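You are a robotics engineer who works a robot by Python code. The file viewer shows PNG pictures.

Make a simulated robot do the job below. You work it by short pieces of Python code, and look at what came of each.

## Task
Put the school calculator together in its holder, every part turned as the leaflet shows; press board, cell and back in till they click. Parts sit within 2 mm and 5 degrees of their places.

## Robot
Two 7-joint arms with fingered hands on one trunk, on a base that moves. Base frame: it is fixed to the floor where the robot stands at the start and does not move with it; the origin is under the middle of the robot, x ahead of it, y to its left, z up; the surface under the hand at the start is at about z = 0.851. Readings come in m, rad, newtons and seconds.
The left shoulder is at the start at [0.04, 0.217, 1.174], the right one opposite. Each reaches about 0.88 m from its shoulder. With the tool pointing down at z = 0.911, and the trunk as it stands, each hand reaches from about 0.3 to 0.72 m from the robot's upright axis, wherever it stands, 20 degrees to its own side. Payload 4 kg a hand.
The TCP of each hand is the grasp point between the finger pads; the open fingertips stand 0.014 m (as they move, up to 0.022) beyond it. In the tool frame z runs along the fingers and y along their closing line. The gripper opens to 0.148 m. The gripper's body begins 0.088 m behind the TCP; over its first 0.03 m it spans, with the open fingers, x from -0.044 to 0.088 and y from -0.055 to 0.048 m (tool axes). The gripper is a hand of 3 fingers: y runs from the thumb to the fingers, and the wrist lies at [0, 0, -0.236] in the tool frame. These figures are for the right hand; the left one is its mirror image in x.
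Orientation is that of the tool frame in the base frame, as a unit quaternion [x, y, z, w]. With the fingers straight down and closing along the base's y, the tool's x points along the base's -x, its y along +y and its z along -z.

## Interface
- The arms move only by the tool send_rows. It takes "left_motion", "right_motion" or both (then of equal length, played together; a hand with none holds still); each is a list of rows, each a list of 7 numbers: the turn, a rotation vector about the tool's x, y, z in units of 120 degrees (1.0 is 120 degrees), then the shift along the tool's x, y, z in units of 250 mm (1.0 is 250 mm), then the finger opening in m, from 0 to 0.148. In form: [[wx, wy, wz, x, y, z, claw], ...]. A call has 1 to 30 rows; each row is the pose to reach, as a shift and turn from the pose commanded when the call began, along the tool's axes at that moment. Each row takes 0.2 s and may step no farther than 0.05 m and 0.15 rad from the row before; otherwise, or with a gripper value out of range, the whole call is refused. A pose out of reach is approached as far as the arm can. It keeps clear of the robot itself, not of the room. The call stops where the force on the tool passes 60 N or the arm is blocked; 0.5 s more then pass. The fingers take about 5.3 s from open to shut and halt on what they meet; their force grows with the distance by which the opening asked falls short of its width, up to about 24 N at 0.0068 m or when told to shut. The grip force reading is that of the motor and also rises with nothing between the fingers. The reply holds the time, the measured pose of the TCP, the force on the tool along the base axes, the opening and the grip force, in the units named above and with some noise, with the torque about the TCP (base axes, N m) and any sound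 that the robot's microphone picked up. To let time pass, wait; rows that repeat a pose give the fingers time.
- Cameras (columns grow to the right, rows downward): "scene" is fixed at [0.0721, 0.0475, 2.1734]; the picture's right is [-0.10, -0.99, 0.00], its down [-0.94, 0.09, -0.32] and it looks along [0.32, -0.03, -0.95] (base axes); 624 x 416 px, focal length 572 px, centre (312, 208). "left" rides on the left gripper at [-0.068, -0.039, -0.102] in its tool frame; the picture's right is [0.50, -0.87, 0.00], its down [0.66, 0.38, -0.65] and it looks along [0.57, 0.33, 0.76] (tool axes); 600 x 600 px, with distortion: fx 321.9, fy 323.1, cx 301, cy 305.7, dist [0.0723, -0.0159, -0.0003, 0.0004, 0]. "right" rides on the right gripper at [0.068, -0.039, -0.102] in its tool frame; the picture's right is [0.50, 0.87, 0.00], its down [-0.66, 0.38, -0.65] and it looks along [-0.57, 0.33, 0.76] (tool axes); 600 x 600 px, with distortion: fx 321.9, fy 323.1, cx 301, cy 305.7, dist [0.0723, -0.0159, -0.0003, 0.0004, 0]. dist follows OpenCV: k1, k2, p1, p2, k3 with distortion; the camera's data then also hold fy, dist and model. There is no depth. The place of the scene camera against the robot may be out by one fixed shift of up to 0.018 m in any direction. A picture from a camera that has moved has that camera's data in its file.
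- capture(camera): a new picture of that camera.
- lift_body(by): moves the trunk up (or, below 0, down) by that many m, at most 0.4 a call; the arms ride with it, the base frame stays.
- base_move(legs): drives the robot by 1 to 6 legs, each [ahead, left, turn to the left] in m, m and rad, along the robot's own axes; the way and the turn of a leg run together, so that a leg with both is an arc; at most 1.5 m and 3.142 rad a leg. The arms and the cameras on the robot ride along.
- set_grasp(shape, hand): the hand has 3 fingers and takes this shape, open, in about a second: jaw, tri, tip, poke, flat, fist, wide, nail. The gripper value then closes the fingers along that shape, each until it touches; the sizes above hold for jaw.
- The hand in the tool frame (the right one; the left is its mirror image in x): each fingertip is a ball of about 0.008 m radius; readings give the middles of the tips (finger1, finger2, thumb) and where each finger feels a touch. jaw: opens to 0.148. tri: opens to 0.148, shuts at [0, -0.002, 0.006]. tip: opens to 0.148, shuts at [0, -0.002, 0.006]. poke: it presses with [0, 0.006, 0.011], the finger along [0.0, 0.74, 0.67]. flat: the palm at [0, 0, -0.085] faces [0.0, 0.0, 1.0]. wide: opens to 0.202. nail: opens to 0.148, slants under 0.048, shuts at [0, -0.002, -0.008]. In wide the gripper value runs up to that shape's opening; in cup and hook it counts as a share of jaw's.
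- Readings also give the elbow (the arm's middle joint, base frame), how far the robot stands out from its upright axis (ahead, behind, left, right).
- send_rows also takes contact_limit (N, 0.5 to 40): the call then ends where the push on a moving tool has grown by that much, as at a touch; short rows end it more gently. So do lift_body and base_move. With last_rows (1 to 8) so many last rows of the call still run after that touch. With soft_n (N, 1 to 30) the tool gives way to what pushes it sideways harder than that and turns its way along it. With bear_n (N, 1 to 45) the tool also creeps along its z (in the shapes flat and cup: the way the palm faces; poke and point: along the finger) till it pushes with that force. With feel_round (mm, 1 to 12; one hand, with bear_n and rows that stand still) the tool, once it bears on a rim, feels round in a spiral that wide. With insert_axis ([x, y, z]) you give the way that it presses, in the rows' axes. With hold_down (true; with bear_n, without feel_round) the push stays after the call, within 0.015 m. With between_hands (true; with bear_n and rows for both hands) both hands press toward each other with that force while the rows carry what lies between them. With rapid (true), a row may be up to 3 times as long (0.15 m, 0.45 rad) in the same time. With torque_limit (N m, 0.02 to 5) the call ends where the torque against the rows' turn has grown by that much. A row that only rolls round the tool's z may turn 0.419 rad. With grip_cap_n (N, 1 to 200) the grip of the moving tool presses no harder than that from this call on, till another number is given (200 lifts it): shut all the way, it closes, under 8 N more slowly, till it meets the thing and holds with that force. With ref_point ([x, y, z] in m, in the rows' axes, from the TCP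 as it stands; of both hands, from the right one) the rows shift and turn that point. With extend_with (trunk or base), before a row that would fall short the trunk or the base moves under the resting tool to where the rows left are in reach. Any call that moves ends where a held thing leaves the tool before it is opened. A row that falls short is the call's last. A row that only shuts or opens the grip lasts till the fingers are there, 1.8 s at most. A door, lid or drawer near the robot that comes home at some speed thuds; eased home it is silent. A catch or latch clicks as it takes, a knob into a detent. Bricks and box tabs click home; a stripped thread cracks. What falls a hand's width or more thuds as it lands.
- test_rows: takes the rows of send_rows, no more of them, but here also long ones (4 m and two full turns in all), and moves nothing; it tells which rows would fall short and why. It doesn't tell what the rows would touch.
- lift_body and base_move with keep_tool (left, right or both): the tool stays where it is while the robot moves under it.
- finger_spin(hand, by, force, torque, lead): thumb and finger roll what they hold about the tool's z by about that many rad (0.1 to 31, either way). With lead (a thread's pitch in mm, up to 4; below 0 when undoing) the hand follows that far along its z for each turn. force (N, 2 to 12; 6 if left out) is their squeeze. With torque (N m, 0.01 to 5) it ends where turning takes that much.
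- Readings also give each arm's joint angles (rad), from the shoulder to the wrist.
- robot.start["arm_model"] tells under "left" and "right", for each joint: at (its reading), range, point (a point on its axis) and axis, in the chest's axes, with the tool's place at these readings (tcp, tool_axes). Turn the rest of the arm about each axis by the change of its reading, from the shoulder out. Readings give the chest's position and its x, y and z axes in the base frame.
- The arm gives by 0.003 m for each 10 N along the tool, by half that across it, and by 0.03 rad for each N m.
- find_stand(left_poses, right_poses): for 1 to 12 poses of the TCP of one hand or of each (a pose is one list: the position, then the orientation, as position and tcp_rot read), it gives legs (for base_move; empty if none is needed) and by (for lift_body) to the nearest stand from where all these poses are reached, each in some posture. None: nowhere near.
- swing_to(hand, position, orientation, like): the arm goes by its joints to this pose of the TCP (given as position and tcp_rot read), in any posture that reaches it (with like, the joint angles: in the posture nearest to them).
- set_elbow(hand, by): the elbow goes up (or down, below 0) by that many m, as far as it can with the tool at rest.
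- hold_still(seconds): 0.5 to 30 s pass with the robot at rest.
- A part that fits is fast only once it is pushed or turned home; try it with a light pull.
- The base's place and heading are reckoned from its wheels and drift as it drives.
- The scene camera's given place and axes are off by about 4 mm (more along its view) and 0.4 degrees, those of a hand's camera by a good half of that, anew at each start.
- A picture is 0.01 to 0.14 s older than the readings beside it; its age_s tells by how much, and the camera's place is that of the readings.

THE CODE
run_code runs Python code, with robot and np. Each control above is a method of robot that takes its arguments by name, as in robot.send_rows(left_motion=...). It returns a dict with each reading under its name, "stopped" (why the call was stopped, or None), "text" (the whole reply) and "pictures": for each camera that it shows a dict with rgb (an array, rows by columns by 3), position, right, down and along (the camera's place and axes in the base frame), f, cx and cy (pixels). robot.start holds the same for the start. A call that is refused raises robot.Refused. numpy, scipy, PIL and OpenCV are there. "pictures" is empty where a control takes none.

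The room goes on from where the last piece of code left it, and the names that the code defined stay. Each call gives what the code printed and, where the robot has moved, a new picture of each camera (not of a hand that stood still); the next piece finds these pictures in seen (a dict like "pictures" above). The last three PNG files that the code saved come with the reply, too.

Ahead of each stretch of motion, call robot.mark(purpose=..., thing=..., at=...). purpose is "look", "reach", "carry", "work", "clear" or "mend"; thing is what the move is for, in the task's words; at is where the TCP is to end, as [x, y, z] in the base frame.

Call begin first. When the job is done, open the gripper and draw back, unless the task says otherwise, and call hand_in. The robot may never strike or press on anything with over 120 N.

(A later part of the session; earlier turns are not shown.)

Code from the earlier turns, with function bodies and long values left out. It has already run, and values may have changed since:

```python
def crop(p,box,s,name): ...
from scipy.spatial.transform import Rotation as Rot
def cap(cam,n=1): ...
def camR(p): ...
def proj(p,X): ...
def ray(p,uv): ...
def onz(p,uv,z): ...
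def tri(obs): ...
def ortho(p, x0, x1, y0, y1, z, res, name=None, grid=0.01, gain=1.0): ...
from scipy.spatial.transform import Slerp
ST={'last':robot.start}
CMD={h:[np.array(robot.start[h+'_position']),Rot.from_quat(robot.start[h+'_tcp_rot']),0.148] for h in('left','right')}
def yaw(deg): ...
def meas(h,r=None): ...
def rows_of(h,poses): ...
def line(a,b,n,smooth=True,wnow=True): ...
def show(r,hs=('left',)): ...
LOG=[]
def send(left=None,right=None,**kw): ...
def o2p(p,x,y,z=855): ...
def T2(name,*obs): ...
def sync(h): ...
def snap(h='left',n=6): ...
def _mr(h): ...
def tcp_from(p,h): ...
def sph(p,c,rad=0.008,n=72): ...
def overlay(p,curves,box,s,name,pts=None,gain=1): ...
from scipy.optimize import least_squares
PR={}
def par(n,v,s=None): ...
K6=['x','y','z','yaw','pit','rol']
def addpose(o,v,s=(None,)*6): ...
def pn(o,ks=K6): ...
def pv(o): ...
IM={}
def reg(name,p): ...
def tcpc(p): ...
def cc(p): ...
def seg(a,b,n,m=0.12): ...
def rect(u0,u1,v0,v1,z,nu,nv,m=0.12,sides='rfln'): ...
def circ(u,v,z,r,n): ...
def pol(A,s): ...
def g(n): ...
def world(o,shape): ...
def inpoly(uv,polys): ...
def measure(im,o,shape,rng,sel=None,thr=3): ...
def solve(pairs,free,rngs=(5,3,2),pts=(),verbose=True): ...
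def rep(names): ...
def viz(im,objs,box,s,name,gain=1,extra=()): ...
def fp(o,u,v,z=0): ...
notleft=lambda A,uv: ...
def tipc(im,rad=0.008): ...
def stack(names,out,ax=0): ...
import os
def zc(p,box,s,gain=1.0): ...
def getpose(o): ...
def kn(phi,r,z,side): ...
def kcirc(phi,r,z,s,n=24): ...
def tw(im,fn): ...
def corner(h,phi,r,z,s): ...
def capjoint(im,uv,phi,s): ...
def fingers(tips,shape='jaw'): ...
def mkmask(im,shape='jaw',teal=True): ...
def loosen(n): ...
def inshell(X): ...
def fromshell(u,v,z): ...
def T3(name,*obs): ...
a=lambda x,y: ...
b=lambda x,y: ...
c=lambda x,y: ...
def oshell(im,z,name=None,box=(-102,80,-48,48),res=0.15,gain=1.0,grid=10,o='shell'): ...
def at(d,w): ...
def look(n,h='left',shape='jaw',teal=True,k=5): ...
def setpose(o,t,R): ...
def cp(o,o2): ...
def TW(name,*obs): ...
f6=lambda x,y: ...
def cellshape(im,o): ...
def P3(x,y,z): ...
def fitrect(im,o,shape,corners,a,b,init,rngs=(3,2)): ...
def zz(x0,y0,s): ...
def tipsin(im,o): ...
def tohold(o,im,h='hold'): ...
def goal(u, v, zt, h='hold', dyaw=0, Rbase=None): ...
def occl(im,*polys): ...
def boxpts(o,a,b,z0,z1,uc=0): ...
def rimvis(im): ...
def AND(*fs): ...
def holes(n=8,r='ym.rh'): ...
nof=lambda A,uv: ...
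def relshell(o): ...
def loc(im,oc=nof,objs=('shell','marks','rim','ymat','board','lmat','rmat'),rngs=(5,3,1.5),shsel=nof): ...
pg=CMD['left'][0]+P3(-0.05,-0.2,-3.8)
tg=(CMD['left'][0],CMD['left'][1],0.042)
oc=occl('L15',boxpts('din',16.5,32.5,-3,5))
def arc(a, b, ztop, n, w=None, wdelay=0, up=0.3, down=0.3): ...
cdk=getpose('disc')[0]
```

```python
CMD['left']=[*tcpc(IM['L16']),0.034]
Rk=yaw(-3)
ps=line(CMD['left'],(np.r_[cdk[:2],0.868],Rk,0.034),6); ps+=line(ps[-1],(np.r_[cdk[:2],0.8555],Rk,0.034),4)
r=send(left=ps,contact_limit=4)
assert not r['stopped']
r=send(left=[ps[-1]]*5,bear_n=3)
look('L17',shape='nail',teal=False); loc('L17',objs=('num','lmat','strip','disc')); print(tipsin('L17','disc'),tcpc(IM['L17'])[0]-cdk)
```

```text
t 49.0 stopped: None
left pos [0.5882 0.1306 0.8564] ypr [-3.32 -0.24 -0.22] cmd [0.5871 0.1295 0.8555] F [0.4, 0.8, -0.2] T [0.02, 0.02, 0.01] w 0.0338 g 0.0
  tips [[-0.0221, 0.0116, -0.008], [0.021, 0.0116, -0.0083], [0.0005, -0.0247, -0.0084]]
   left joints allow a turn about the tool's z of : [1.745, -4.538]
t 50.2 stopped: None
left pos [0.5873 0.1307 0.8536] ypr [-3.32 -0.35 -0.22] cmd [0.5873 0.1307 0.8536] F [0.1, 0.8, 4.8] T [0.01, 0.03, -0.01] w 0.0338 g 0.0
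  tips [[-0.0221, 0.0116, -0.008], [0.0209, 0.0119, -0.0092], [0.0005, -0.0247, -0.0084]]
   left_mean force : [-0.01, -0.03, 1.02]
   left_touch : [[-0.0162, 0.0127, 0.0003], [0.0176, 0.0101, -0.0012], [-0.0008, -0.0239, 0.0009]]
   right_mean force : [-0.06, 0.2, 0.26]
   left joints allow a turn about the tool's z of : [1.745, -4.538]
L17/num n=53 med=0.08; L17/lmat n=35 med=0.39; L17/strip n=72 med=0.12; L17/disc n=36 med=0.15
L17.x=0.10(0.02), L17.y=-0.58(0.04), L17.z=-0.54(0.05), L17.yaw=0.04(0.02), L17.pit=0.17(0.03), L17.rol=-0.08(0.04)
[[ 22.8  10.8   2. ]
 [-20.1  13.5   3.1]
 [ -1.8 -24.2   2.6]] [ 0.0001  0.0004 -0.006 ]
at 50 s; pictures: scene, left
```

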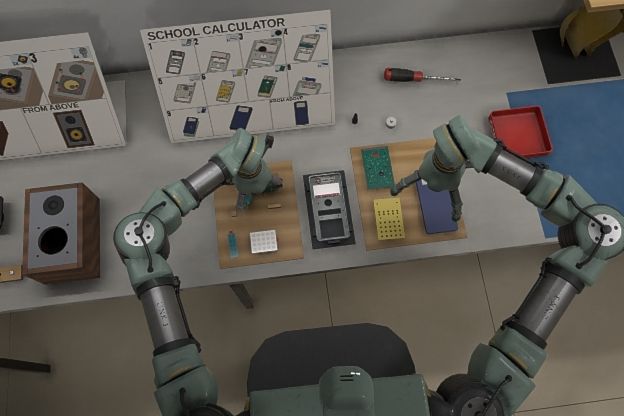

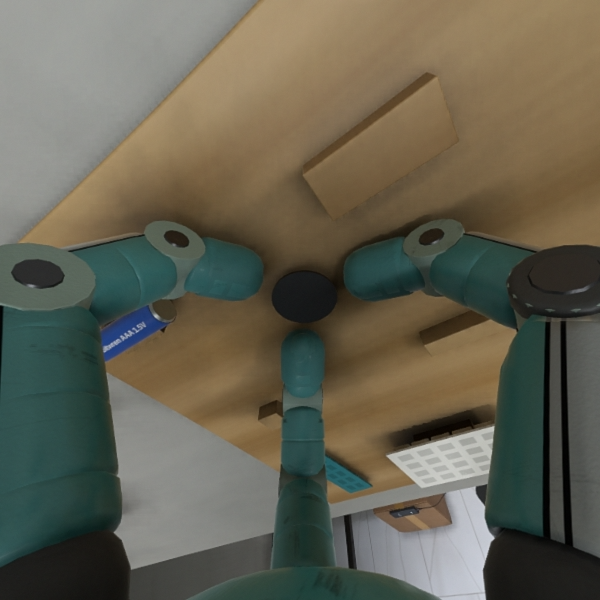

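```python
CMD['left']=[*tcpc(IM['L17']),0.034]; p0,R0_=CMD['left'][:2]
r=send(left=[(p0,R0_,0.0)]*6,bear_n=3,grip_cap_n=5)
assert 0.015<r['left_width']<0.026 and r['left_grip_force']>3
CMD['left']=[p0,R0_,0.0]
robot.mark(purpose='carry',thing='round key',at=[0.533,-0.045,0.865])
r=send(left=[(p0+[0,0,d/1000],R0_,0.0) for d in(3,9,17,25,32,37)])
look('L18',shape='nail',teal=False); loc('L18',objs=('num','lmat','strip'))
tohold('disc','L17'); print(pv('hold')); solve([('L18','hold@L18','disc')],pn('hold',K6[:3]),rngs=(4,2)); rep(pn('hold')); print(tipsin('L18','hold@L18'))
viz('L18',[('hold@L18','disc')],(220,220,390,390),7,'a.png',gain=1.3)
```

```text
t 52.4 stopped: None
left pos [0.5867 0.1304 0.8545] ypr [-3.21 -0.58 -0.1 ] cmd [0.5867 0.1304 0.8545] F [0.3, -0.6, 4.0] T [-0.02, 0.02, 0.02] w 0.0196 g 5.0
  tips [[-0.0134, 0.0075, -0.0106], [0.0144, 0.0081, -0.0102], [0.0001, -0.0157, -0.0106]]
   left_mean force : [0.35, 0.42, 3.83]
   left_touch : [[-0.01, 0.0053, -0.0033], [0.0099, 0.0063, -0.0036], [-0.0014, -0.012, -0.0041]]
   right_mean force : [0.01, 0.05, -0.06]
   left joints allow a turn about the tool's z of : [1.745, -4.538]
t 54.0 stopped: None
left pos [0.5874 0.1301 0.8898] ypr [-3.32 -0.24 -0.22] cmd [0.5872 0.1299 0.8892] F [0.2, -0.4, -0.3] T [0.0, -0.01, 0.02] w 0.019 g 5.2
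  tips [[-0.0127, 0.007, -0.0092], [0.0127, 0.0079, -0.0098], [0.0005, -0.0158, -0.0092]]
   left_touch : [[-0.0114, 0.0035, -0.0029], [0.0105, 0.006, -0.0031], [-0.0014, -0.0122, -0.0033]]
   left joints allow a turn about the tool's z of : [1.745, -4.538]
L18/num n=146 med=0.07; L18/lmat n=57 med=0.23; L18/strip n=81 med=0.09
L18.x=0.84(0.04), L18.y=-1.20(0.06), L18.z=0.25(0.08), L18.yaw=-0.03(0.02), L18.pit=0.21(0.04), L18.rol=-0.10(0.03)
[   0.06   -0.44   -5.96  176.69   -0.14 -179.68]
L18/disc n=10 med=0.09
hold.x=-1.98(0.27), hold.y=-1.83(0.19), hold.z=-6.93(0.41), hold.yaw=176.69(0.00), hold.pit=-0.14(0.00), hold.rol=-179.68(0.00)
[[ 11.2   8.2   2.2]
 [-14.1  10.6   2.8]
 [ -3.3 -13.8   2.3]]
at 54 s; pictures: scene, left, a.png
```

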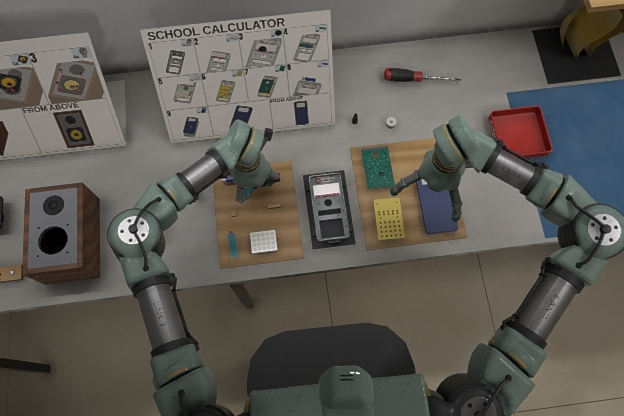

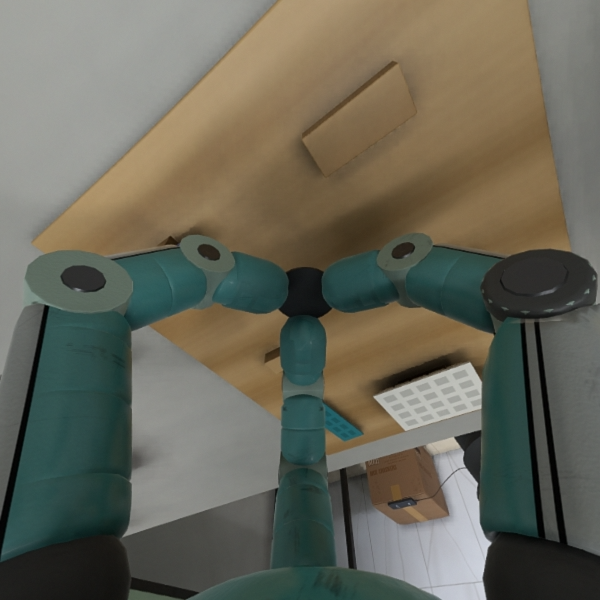

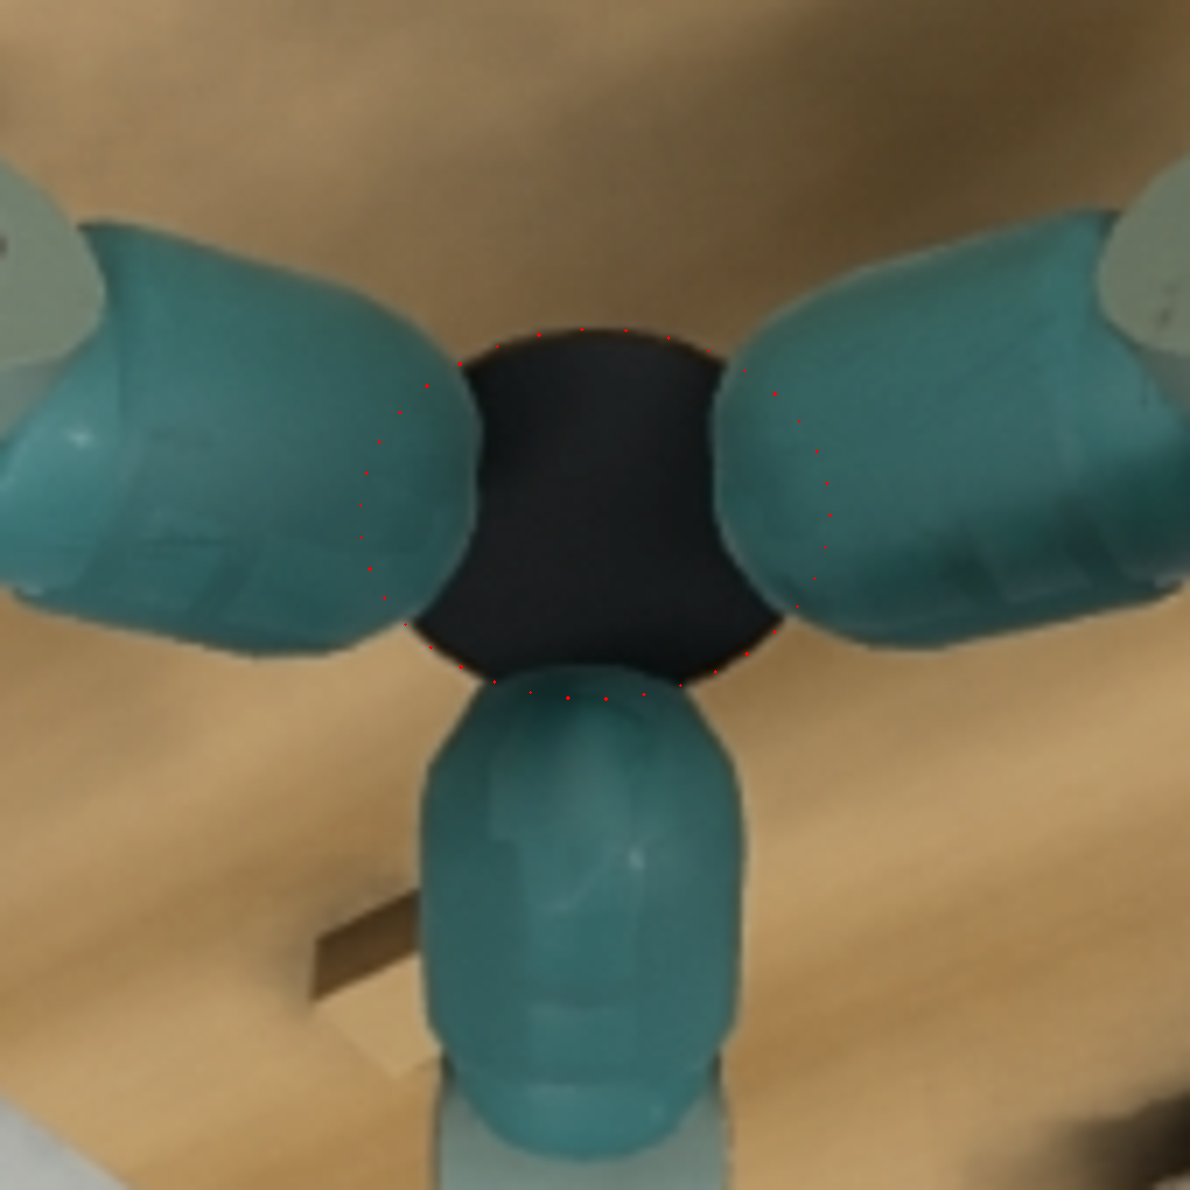

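```python
for k,v in zip('xyz',(0,-0.6,-4.5)): PR['hold.'+k]=v
CMD['left']=[*tcpc(IM['L18']),0.0]; Rk=yaw(31.5)
def goal2(u,v,z,R): return fromshell(u,v,z)-R.apply(getpose('hold')[0])
r=send(left=arc(CMD['left'],(goal2(0,0,13),Rk,0.0),0.891,13,up=0,down=0.35))
look('L19',shape='nail',teal=False)
nodisp=lambda A,uv: (A[:,0]<15)|(A[:,0]>50)
oc=occl('L19',boxpts('hold@L19',11,11,-5,0)); loc('L19',oc,objs=('shell','marks','rim',('din','disp'),'lmat','rmat'),shsel=nodisp); print(relshell('hold@L19')); print(tipsin('L19','shell'))
viz('L19',[('shell','shell'),('shell','rim'),('shell','marks'),('hold@L19','disc'),('din','disp')],(160,100,450,460),4,'a.png',gain=1.3)
```

```text
Traceback (most recent call last):
  File "code37", line 5, in <module>
    r=send(left=arc(CMD['left'],(goal2(0,0,13),Rk,0.0),0.891,13,up=0,down=0.35))
                                 ~~~~~^^^^^^^^
TypeError: goal2() missing 1 required positional argument: 'R'
at 54 s; pictures: none, as the robot has not moved
```

```python
r=send(left=arc(CMD['left'],(goal2(0,0,13,Rk),Rk,0.0),0.891,13,up=0,down=0.3))
look('L19',shape='nail',teal=False)
nodisp=lambda A,uv: (A[:,0]<15)|(A[:,0]>50)
oc=occl('L19',boxpts('hold@L19',11,11,-5,0)); loc('L19',oc,objs=('shell','marks','rim',('din','disp'),'lmat','rmat'),shsel=nodisp); print(relshell('hold@L19')); print(tipsin('L19','shell'))
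viz('L19',[('shell','shell'),('shell','rim'),('shell','marks'),('hold@L19','disc'),('din','disp')],(160,100,450,460),4,'a.png',gain=1.3)
```

```text
t 57.0 stopped: None
left pos [ 0.5337 -0.0439  0.8727] ypr [31.69 -0.19 -0.17] cmd [ 0.5327 -0.0447  0.8732] F [0.7, -0.4, -0.2] T [0.0, -0.03, 0.01] w 0.0169 g 5.4
  tips [[-0.0127, 0.007, -0.0092], [0.0134, 0.0068, -0.0086], [0.0005, -0.0158, -0.0092]]
   left_touch : [[-0.0101, 0.0045, -0.0021], [0.0105, 0.005, -0.0028], [-0.0013, -0.0124, -0.0025]]
   left joints allow a turn about the tool's z of : [2.618, -3.665]
L19/shell n=51 med=0.12; L19/marks n=24 med=0.26; L19/rim n=96 med=0.16; L19/disp n=64 med=0.63; L19/lmat n=18 med=0.20; L19/rmat n=23 med=0.42
L19.x=-0.48(0.01), L19.y=-0.51(0.02), L19.z=0.50(0.03), L19.yaw=-0.01(0.01), L19.pit=-0.03(0.03), L19.rol=-0.01(0.04)
[ 0.07  0.39 12.29 33.46 -0.06  0.  ]
[[  7.2  13.4  17. ]
 [-15.3   0.1  16.3]
 [  7.2 -13.   17.1]]
at 57 s; pictures: scene, left, a.png
```

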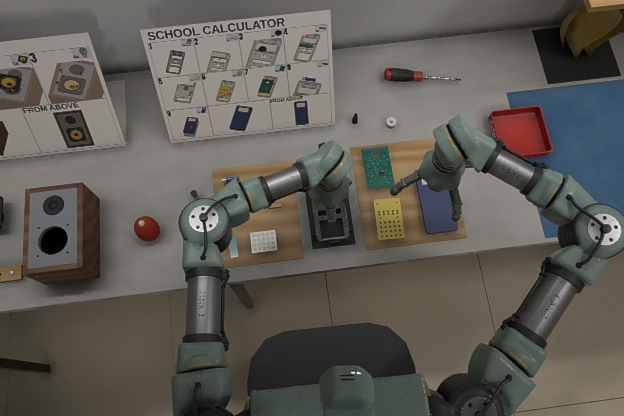

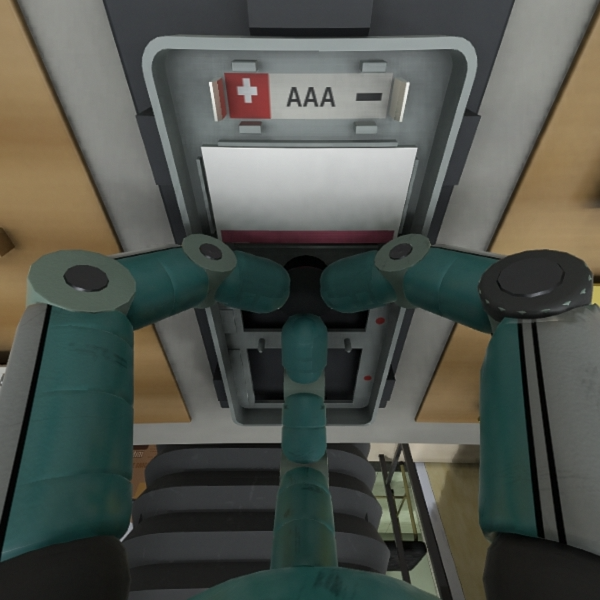

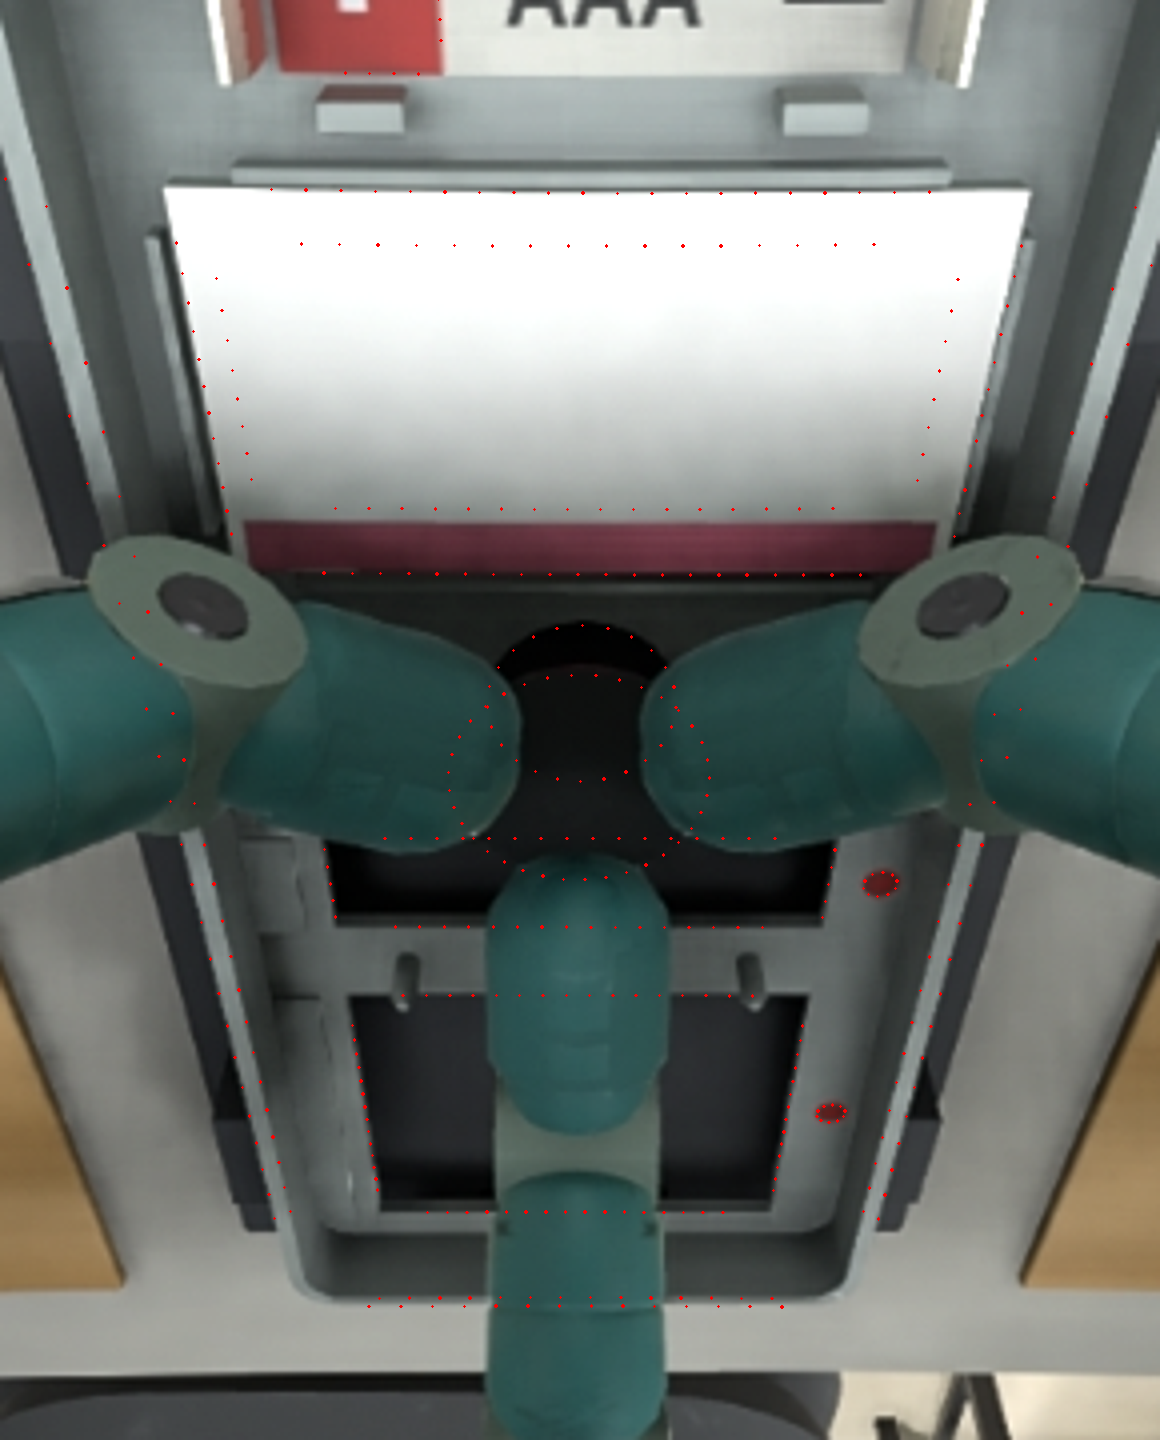

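```python
CMD['left']=[*tcpc(IM['L19']),0.0]
pg=CMD['left'][0]+P3(0.15,-0.25,-7.8)
r=send(left=line(CMD['left'],(pg,CMD['left'][1],0.0),5),contact_limit=3)
look('L20',shape='nail',teal=False)
oc=occl('L20',boxpts('hold@L20',11,11,-5,0)); loc('L20',oc,objs=('shell','marks','rim','lmat','rmat'),shsel=nodisp); print(relshell('hold@L20')); print(tipsin('L20','shell'))
viz('L20',[('shell','shell')],(240,230,370,350),8,'a.png',gain=3)
```

```text
t 58.8 stopped: stopped in row 5 (left hand): the force on the tool changed by as much as was asked; the commanded pose now lies on the row's line, as far along as the tool got
left pos [ 0.5321 -0.0435  0.8663] ypr [31.69 -0.35 -0.46] cmd [ 0.5321 -0.0435  0.8663] F [-0.6, 0.9, 1.6] T [0.04, -0.02, -0.02] w 0.0166 g 5.0
  tips [[-0.0127, 0.007, -0.0092], [0.0134, 0.0068, -0.0086], [0.0005, -0.0158, -0.0092]]
   left_touch : [[-0.0091, 0.0036, -0.002], [0.0095, 0.0042, -0.0021], [-0.0013, -0.0122, -0.0019]]
   left joints allow a turn about the tool's z of : [2.618, -3.665]
   stopped in row 5 (left hand) : the force on the tool changed by as much as was asked; the commanded pose now lies on the row's line, as far along as the tool got
L20/shell n=62 med=0.17; L20/marks n=34 med=0.24; L20/rim n=103 med=0.18; L20/lmat n=16 med=0.14; L20/rmat n=22 med=0.56
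L20.x=0.32(0.01), L20.y=-1.24(0.02), L20.z=-0.41(0.03), L20.yaw=-0.01(0.01), L20.pit=0.07(0.03), L20.rol=0.12(0.04)
[-0.09 -0.38  5.81 33.44 -0.17  0.13]
[[  7.   12.6  10.6]
 [-15.4  -0.7   9.8]
 [  7.1 -13.8  10.6]]
at 59 s; pictures: scene, left, a.png
```

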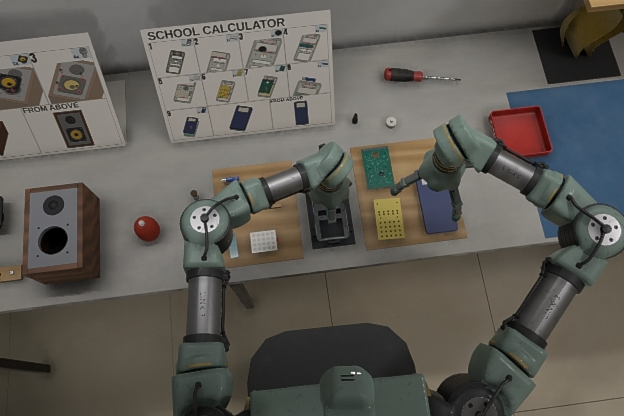

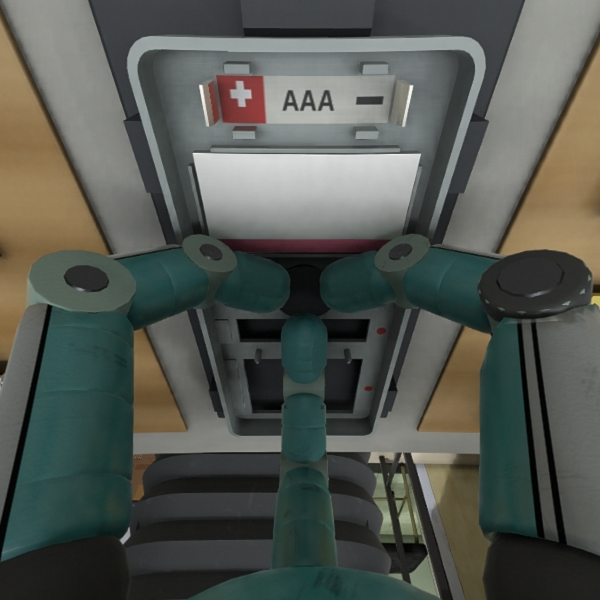

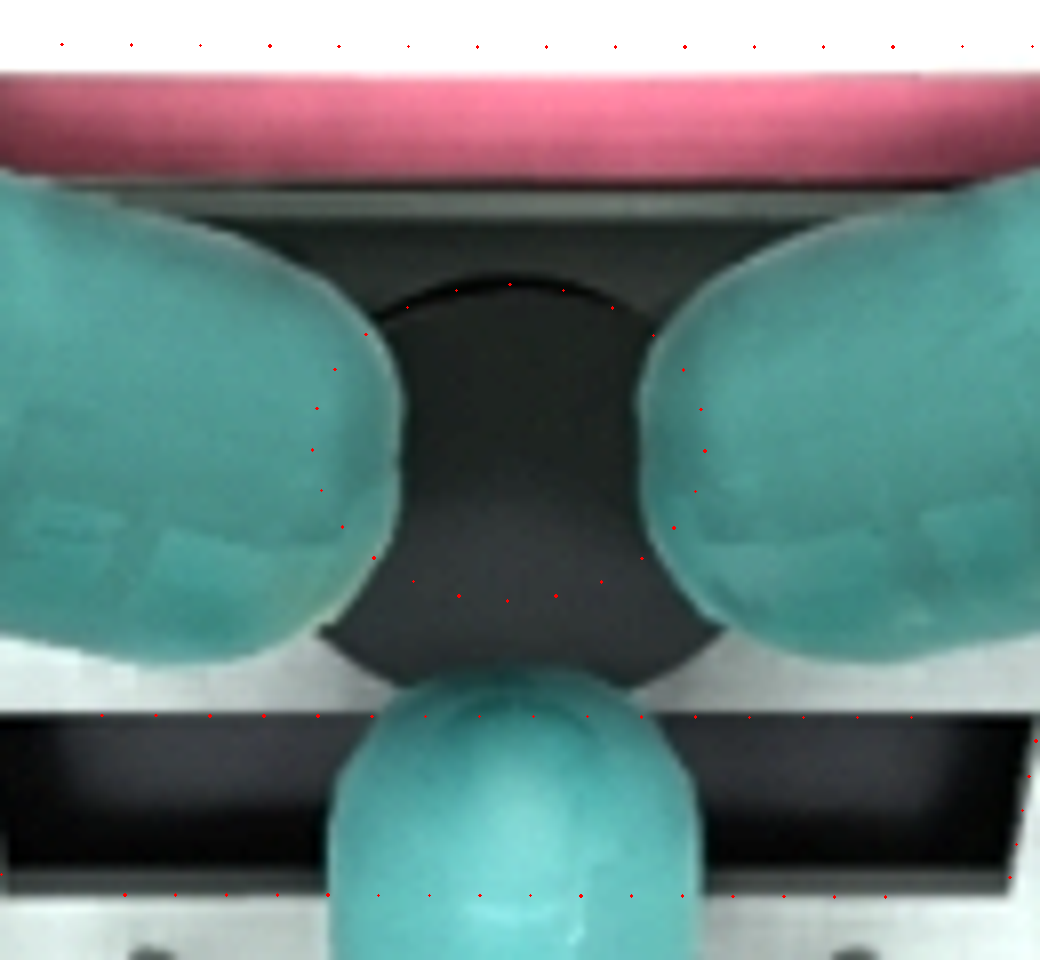

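```python
CMD['left']=[*tcpc(IM['L20']),0.0]; Rk=CMD['left'][1]
pg=CMD['left'][0]+P3(0.2,0.45,0.2)
r=send(left=[(pg,Rk,0.0)]*2+[(pg,Rk,0.022)]*2)
look('L21',shape='nail',teal=False)
oc=occl('L21',boxpts('hold@L21',11,11,-5,0)); loc('L21',oc,objs=('shell','marks','rim','lmat','rmat'),shsel=nodisp); print(tipsin('L21','shell'))
setpose('kin',fromshell(0,0,0.9),getpose('shell')[1])
viz('L21',[('kin','disc')],(240,230,370,350),8,'a.png',gain=3)
```

```text
t 60.2 stopped: None
left pos [ 0.5316 -0.0439  0.8677] ypr [31.69 -0.35 -0.46] cmd [ 0.5328 -0.0446  0.8662] F [-0.4, 0.6, 2.9] T [-0.06, -0.07, 0.0] w 0.0218 g 0.1
  tips [[-0.0173, 0.0096, -0.0079], [0.0173, 0.0098, -0.0076], [0.0002, -0.0192, -0.0083]]
   left_mean force : [-0.35, 0.08, 1.05]
   left_touch : [[-0.014, 0.0069, -0.0007], None, [0.0009, -0.0424, -0.005]]
   right_mean force : [0.25, 0.13, 0.22]
   left joints allow a turn about the tool's z of : [2.618, -3.665]
L21/shell n=66 med=0.20; L21/marks n=34 med=0.17; L21/rim n=101 med=0.19; L21/lmat n=18 med=0.11; L21/rmat n=19 med=0.76
L21.x=0.56(0.01), L21.y=-1.01(0.02), L21.z=-0.12(0.03), L21.yaw=-0.03(0.01), L21.pit=-0.00(0.03), L21.rol=0.23(0.04)
[[  9.4  17.1  10.9]
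 [-20.6  -0.1  10.4]
 [  8.8 -16.6  11.3]]
at 60 s; pictures: scene, left, a.png
```

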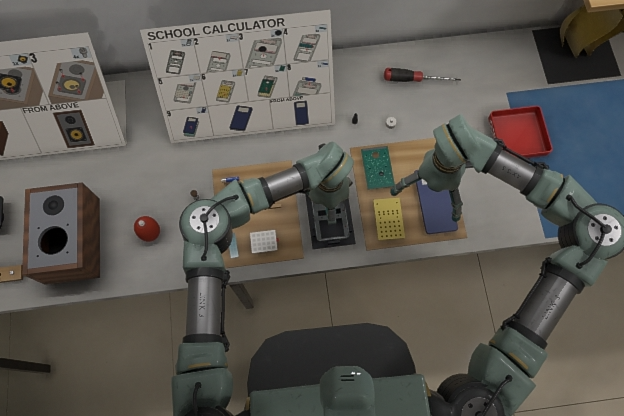

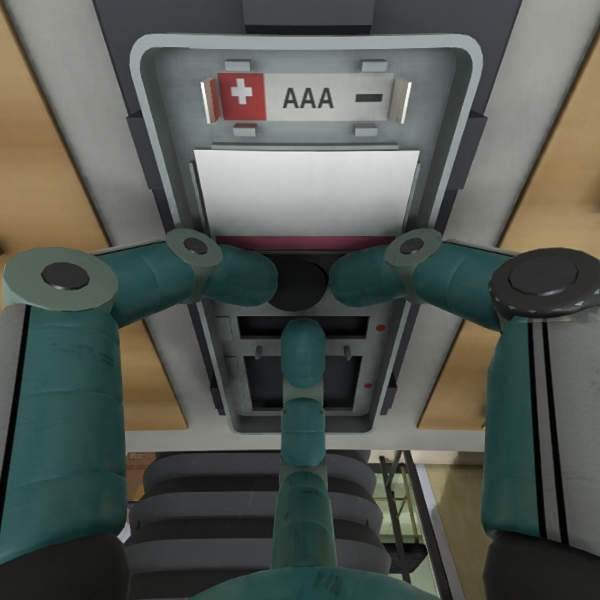

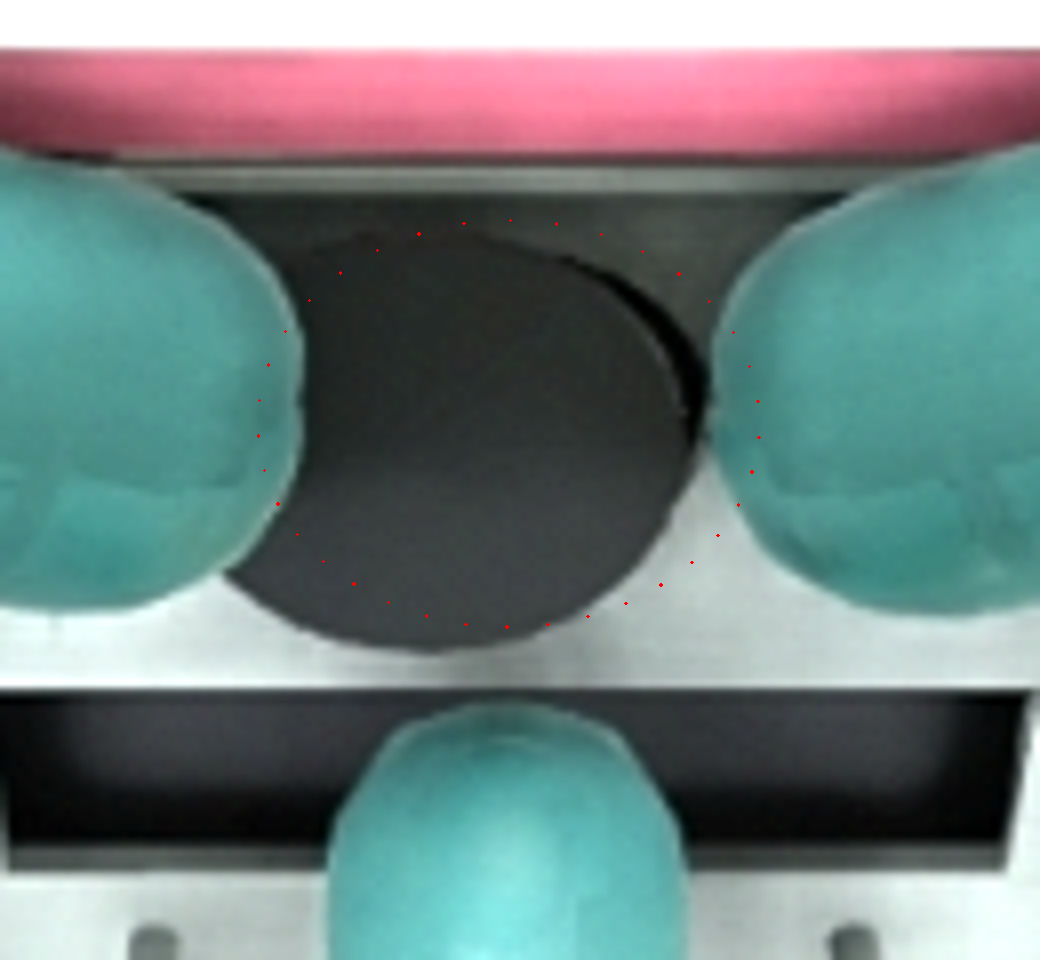

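```python
IM['L21']['rgb']=cap('left',24)['rgb']; IM['L21'].pop('f32',None)
z=zz(240,230,8)
edge=[(300,262),(360,240),(440,230),(510,240),(570,262),(625,297),(665,345),(688,410),(688,470),(665,530),(615,585),(540,630),(430,651),(330,637),(265,606),(228,575)]
for h in(1,3,5):
    Q=np.array([inshell(onz(cc('L21'),z(*e),fromshell(0,0,h)[2]))[:2] for e in edge])
    s=least_squares(lambda x:np.linalg.norm(Q-x[:2],axis=1)-x[2],[0,0,12]); print(h,s.x,np.round(s.fun,1))
t,R=tcpc(IM['L21']); print([inshell(t+R.apply(q)) for q in ST['last']['left_touch'] if q])
print([inshell(tcpc(IM['L20'])[0]+R.apply(q)) for q in LOG[-2]['left_touch'] if q])
look('R21','right',teal=False)
stack([zc(IM['L21'],(255,245,350,325),9,5),zc(IM['R21'],(225,340,310,420),9,3)],'a.png',1)
```

```text
1 [-0.9934  3.8197 12.5648] [-0.3 -0.2 -0.   0.1  0.1  0.2  0.2  0.  -0.  -0.1 -0.3 -0.2 -0.   0.2  0.2  0.1]
3 [ 0.5079  3.7586 12.3121] [-0.3 -0.2 -0.   0.1  0.1  0.2  0.2  0.  -0.  -0.1 -0.3 -0.2 -0.   0.2  0.2  0.1]
5 [ 2.0093  3.6975 12.0594] [-0.3 -0.2 -0.   0.1  0.1  0.2  0.2  0.  -0.  -0.1 -0.3 -0.2 -0.   0.2  0.2  0.1]
[array([ 7.9983, 13.1206,  3.7275]), array([ 19.8155, -37.0011,   8.1042])]
[array([5.6848, 7.815 , 3.3642]), array([-10.7045,  -1.0007,   3.3209]), array([ 6.8685, -9.7656,  3.2659])]
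at 60 s; pictures: a.png
```

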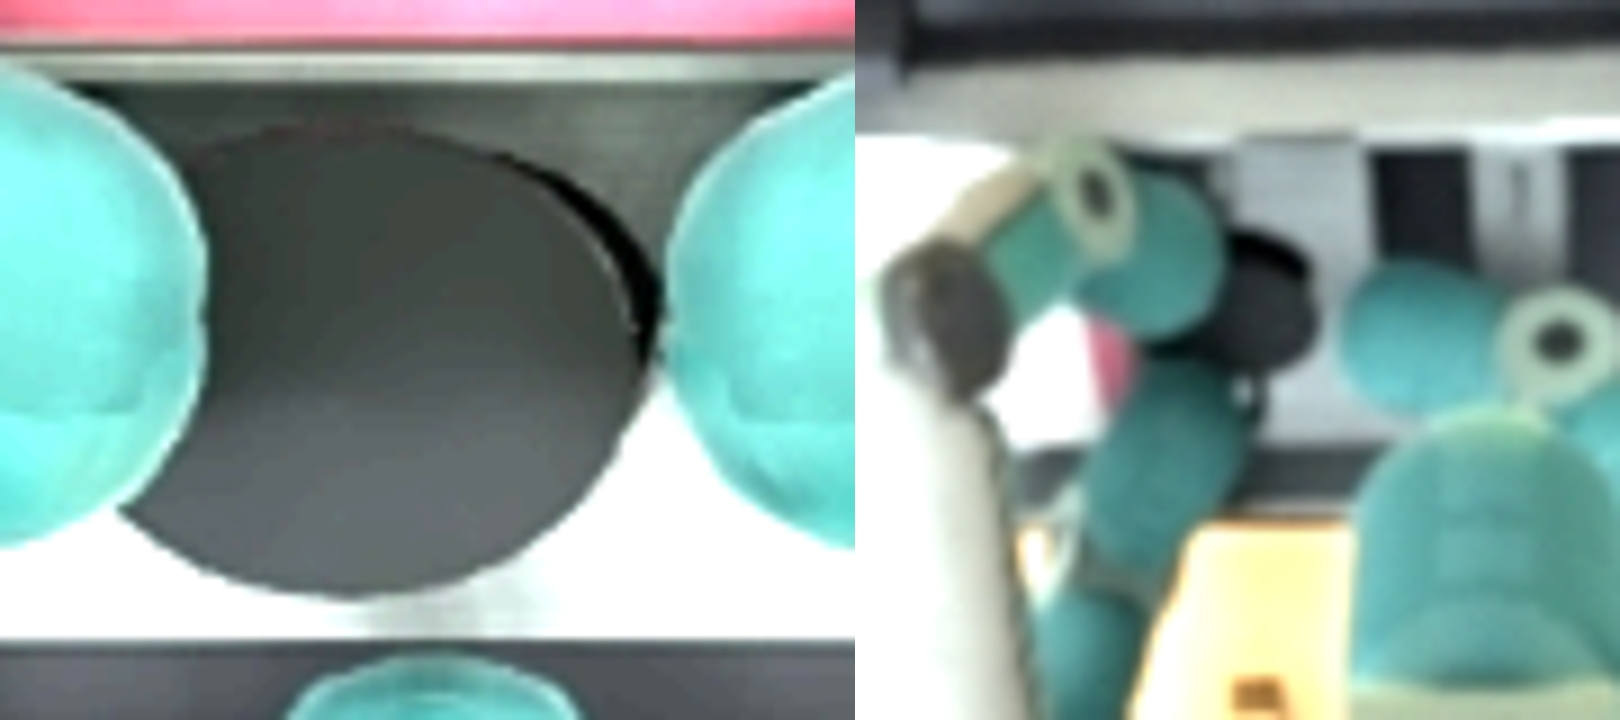

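```python
robot.mark(purpose='mend',thing='round key',at=[0.531,-0.049,0.868])
CMD['left']=[*tcpc(IM['L21']),0.022]; Rk=CMD['left'][1]
pg=CMD['left'][0]+P3(-1.9,-3.7,2.3)
r=send(left=line(CMD['left'],(pg,Rk,0.022),4))
look('L22',shape='nail',teal=False,k=12)
oc=occl('L22',boxpts('hold@L22',13,13,-5,0)); loc('L22',oc,objs=('shell','marks','rim','lmat','rmat'),shsel=nodisp); print(tipsin('L22','shell'))
viz('L22',[('kin','disc')],(240,230,370,350),8,'a.png',gain=3.5)
```

```text
t 61.4 stopped: None
left pos [ 0.5305 -0.0468  0.8681] ypr [31.69 -0.24 -0.42] cmd [ 0.5305 -0.0488  0.87  ] F [-0.7, 0.0, 0.0] T [-0.03, 0.01, -0.02] w 0.0225 g 0.0
  tips [[-0.0173, 0.0094, -0.0086], [0.0173, 0.0098, -0.0076], [0.0002, -0.0192, -0.0083]]
   left_touch : [[-0.0137, 0.0079, -0.0007], None, None]
   left joints allow a turn about the tool's z of : [2.618, -3.665]
L22/shell n=63 med=0.18; L22/marks n=34 med=0.13; L22/rim n=103 med=0.18; L22/lmat n=17 med=0.55; L22/rmat n=24 med=0.19
L22.x=-0.35(0.01), L22.y=-0.39(0.02), L22.z=0.28(0.03), L22.yaw=0.08(0.01), L22.pit=0.10(0.03), L22.rol=-0.06(0.04)
[[  7.9  14.2  12.4]
 [-22.2  -2.9  11.3]
 [  7.2 -19.3  12.3]]
at 62 s; pictures: scene, left, a.png
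```

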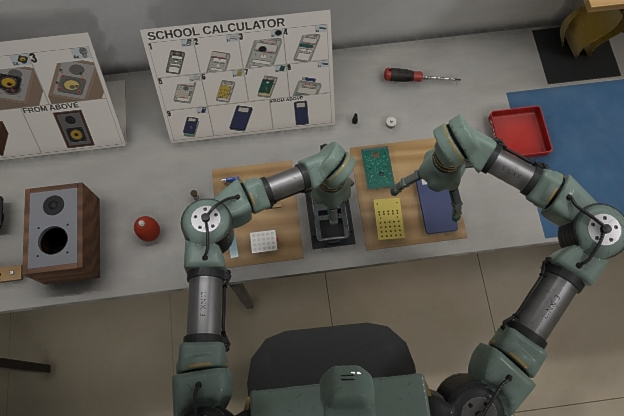

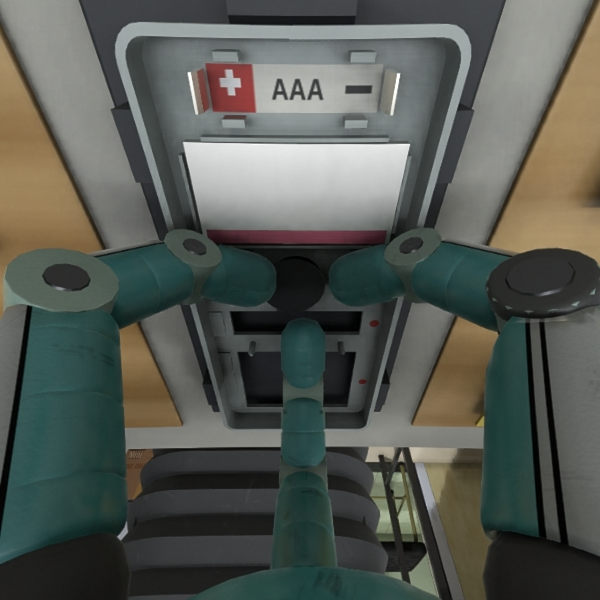

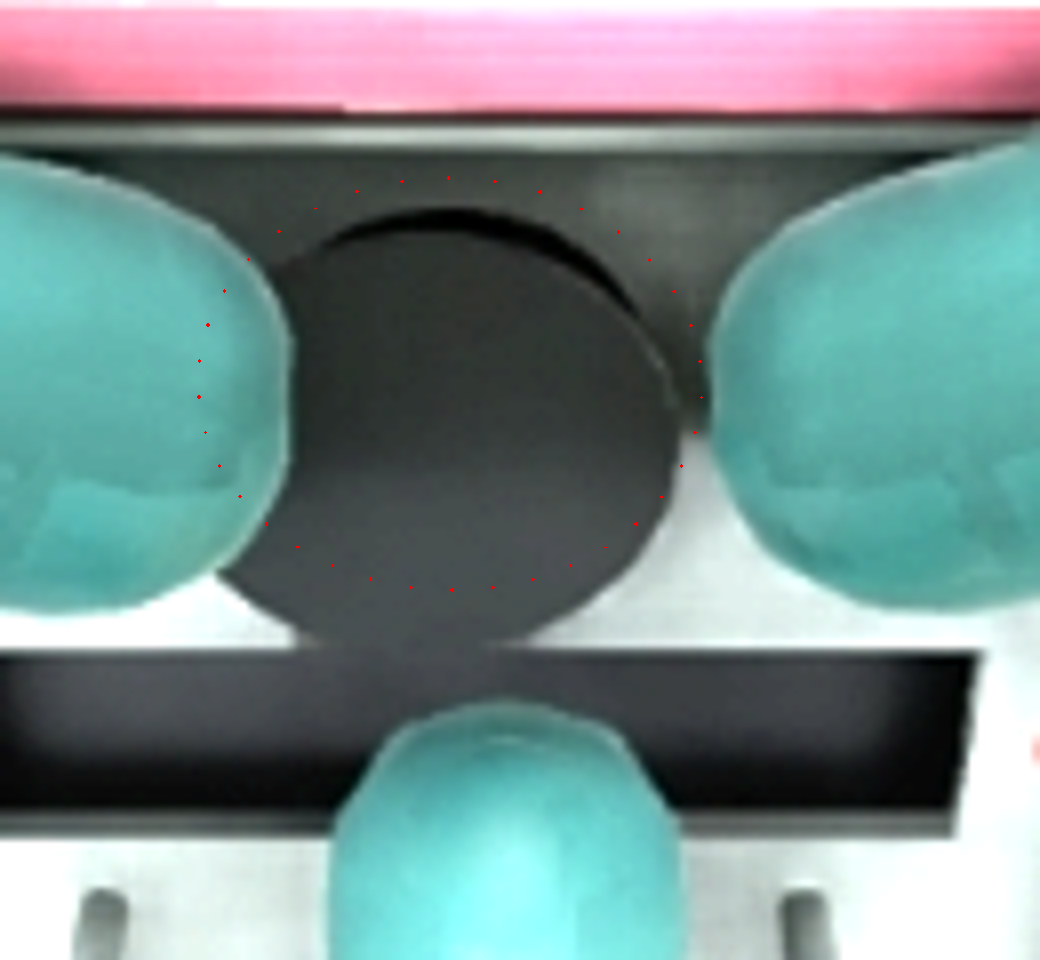

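```python
setpose('tmp',fromshell(2.0,3.9,5.0),getpose('shell')[1]); tohold('tmp','L21'); print(pv('hold'),relshell('hold@L22'))
CMD['left']=[*tcpc(IM['L22']),0.022]
R_end=Rot.from_euler('y',-4,degrees=True)*yaw(151.5); sl=Slerp([0,1],Rot.concatenate([CMD['left'][1],R_end]))
ps=[(goal2(0,0,9,sl(0)),sl(0),0.022),(goal2(0,0,11.5,sl(0)),sl(0),0.022)]
for i in range(1,18):
    s=i/17; s=0.6*s+0.4*(3*s*s-2*s**3); Rr=sl(min(s,1)); ps.append((goal2(0,0,12 if i<16 else 10.5 if i==16 else 9,Rr),Rr,0.022))
r=send(left=ps)
look('L23',shape='nail',teal=False,k=12)
oc=occl('L23',boxpts('hold@L23',12,12,-5,0)); loc('L23',oc,objs=('shell','marks','rim','lmat','rmat','board'),shsel=nodisp); print(relshell('hold@L23'),tipsin('L23','shell'))
viz('L23',[('hold@L23','disc'),('shell','shell')],(240,220,370,350),8,'a.png',gain=3)
```

```text
[  -4.19    1.93   -2.03 -149.88   -0.49  179.97] [ 0.35  1.13  5.87  0.09  0.19 -0.32]
t 65.9 stopped: None
left pos [ 0.5382 -0.0451  0.8723] ypr [151.56   3.25  -2.12] cmd [ 0.5377 -0.0455  0.872 ] F [-0.7, 0.1, -0.5] T [0.01, -0.01, 0.01] w 0.0216 g 0.0
  tips [[-0.0158, 0.0098, -0.0078], [0.0173, 0.0098, -0.0076], [0.0002, -0.0192, -0.0083]]
   left joints allow a turn about the tool's z of : [4.887, -1.571]
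L23/shell n=63 med=0.36; L23/marks n=0 med=-1.00; L23/rim n=53 med=0.25; L23/lmat n=10 med=0.36; L23/rmat n=22 med=0.51; L23/board n=70 med=0.25
L23.x=-0.85(0.03), L23.y=-0.14(0.02), L23.z=-0.30(0.04), L23.yaw=0.08(0.02), L23.pit=-0.05(0.03), L23.rol=-0.08(0.03)
[ -0.03  -0.2    9.3  119.98   2.37  -3.47] [[-14.4  -1.3  14.1]
 [ 14.3 -17.7  15.8]
 [ 13.8  15.9  16.6]]
at 66 s; pictures: scene, left, a.png
```

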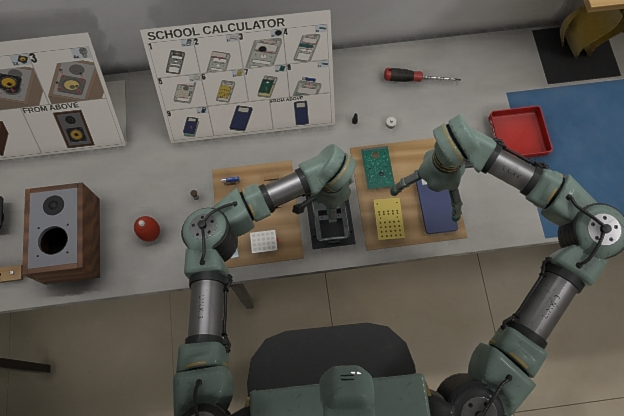

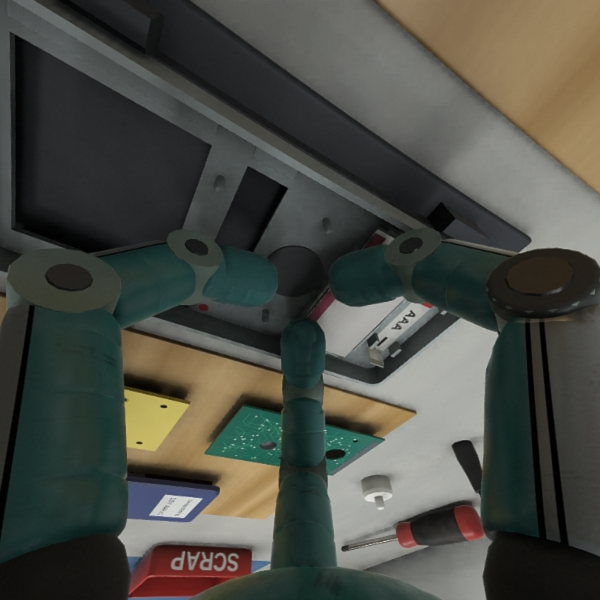

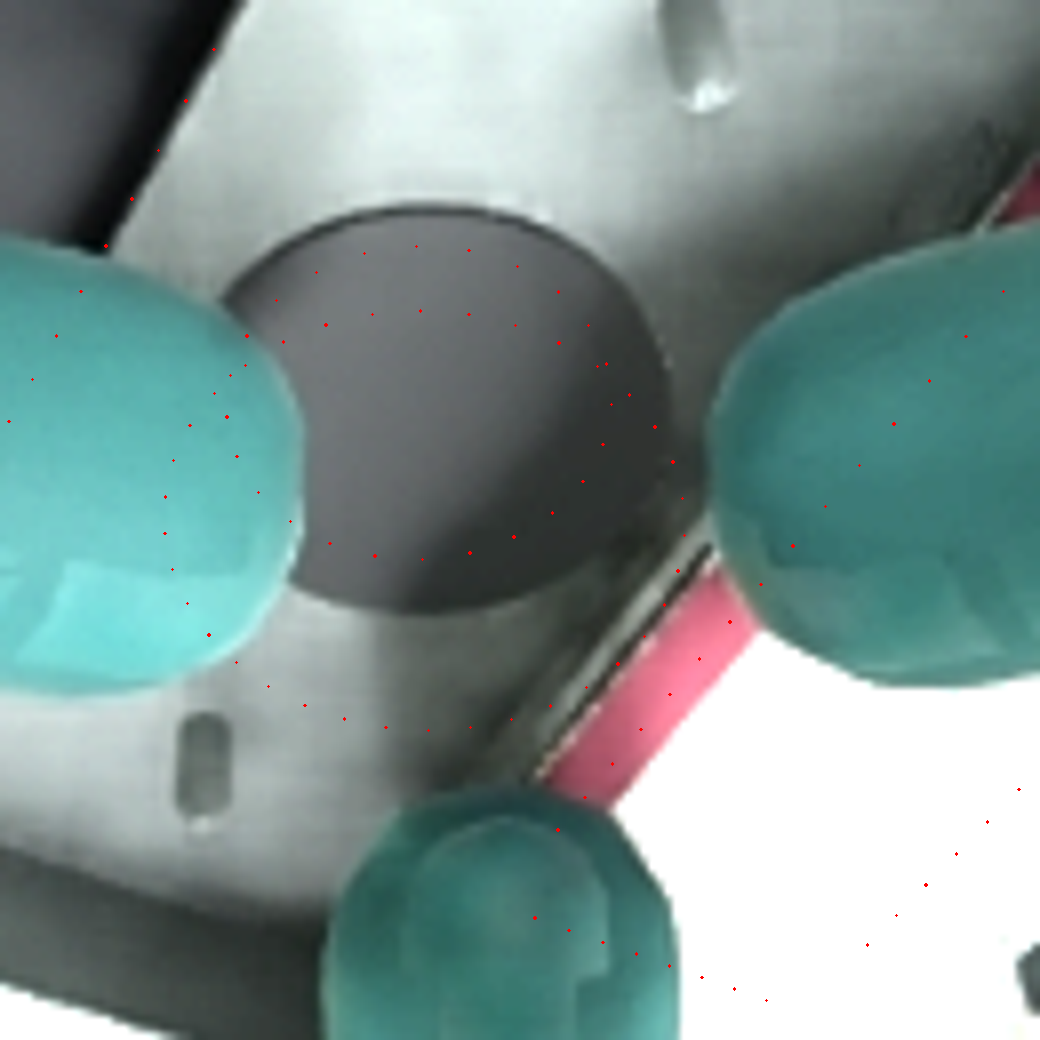

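```python
setpose('kin',fromshell(0,0,0.9),getpose('shell')[1])
solve([('L23','kin','disc')],pn('kin',K6[:2]),rngs=(3,2)); print(relshell('kin'))
look('R23','right',teal=False,k=12); IM['R23']['ex']=[[(200,420),(215,375),(285,372),(310,400),(310,520),(160,520)]]; loc('R23',objs=('ymat','board','rmat'))
viz('L23',[('kin','disc')],(250,230,350,320),8,'a1.png',gain=3); viz('R23',[('kin','disc')],(235,340,305,400),12,'a2.png',gain=2.5); stack(['a1.png','a2.png'],'a.png',1); os.remove('a1.png'); os.remove('a2.png')
cp('kin','tmp'); solve([('L23','tmp','disc')],pn('tmp',['x','y','z','pit','rol']),rngs=(2,)); print(relshell('tmp')); rep(pn('tmp'))
```

```text
L23/disc n=22 med=0.30
[0.12 0.21 0.9  0.   0.   0.  ]
R23/ymat n=232 med=0.11; R23/board n=129 med=0.13; R23/rmat n=80 med=0.18
R23.x=0.55(0.20), R23.y=-1.40(0.18), R23.z=0.18(0.17), R23.yaw=0.03(0.04), R23.pit=-0.01(0.06), R23.rol=-0.13(0.06)
L23/disc n=22 med=0.08
[ 0.55 -0.38  0.1   0.   -1.52 -2.46]
tmp.x=533.56(0.44), tmp.y=-45.56(0.53), tmp.z=864.82(0.96), tmp.yaw=1.51(0.00), tmp.pit=-1.52(1.05), tmp.rol=-2.46(0.80)
at 66 s; pictures: a.png
```

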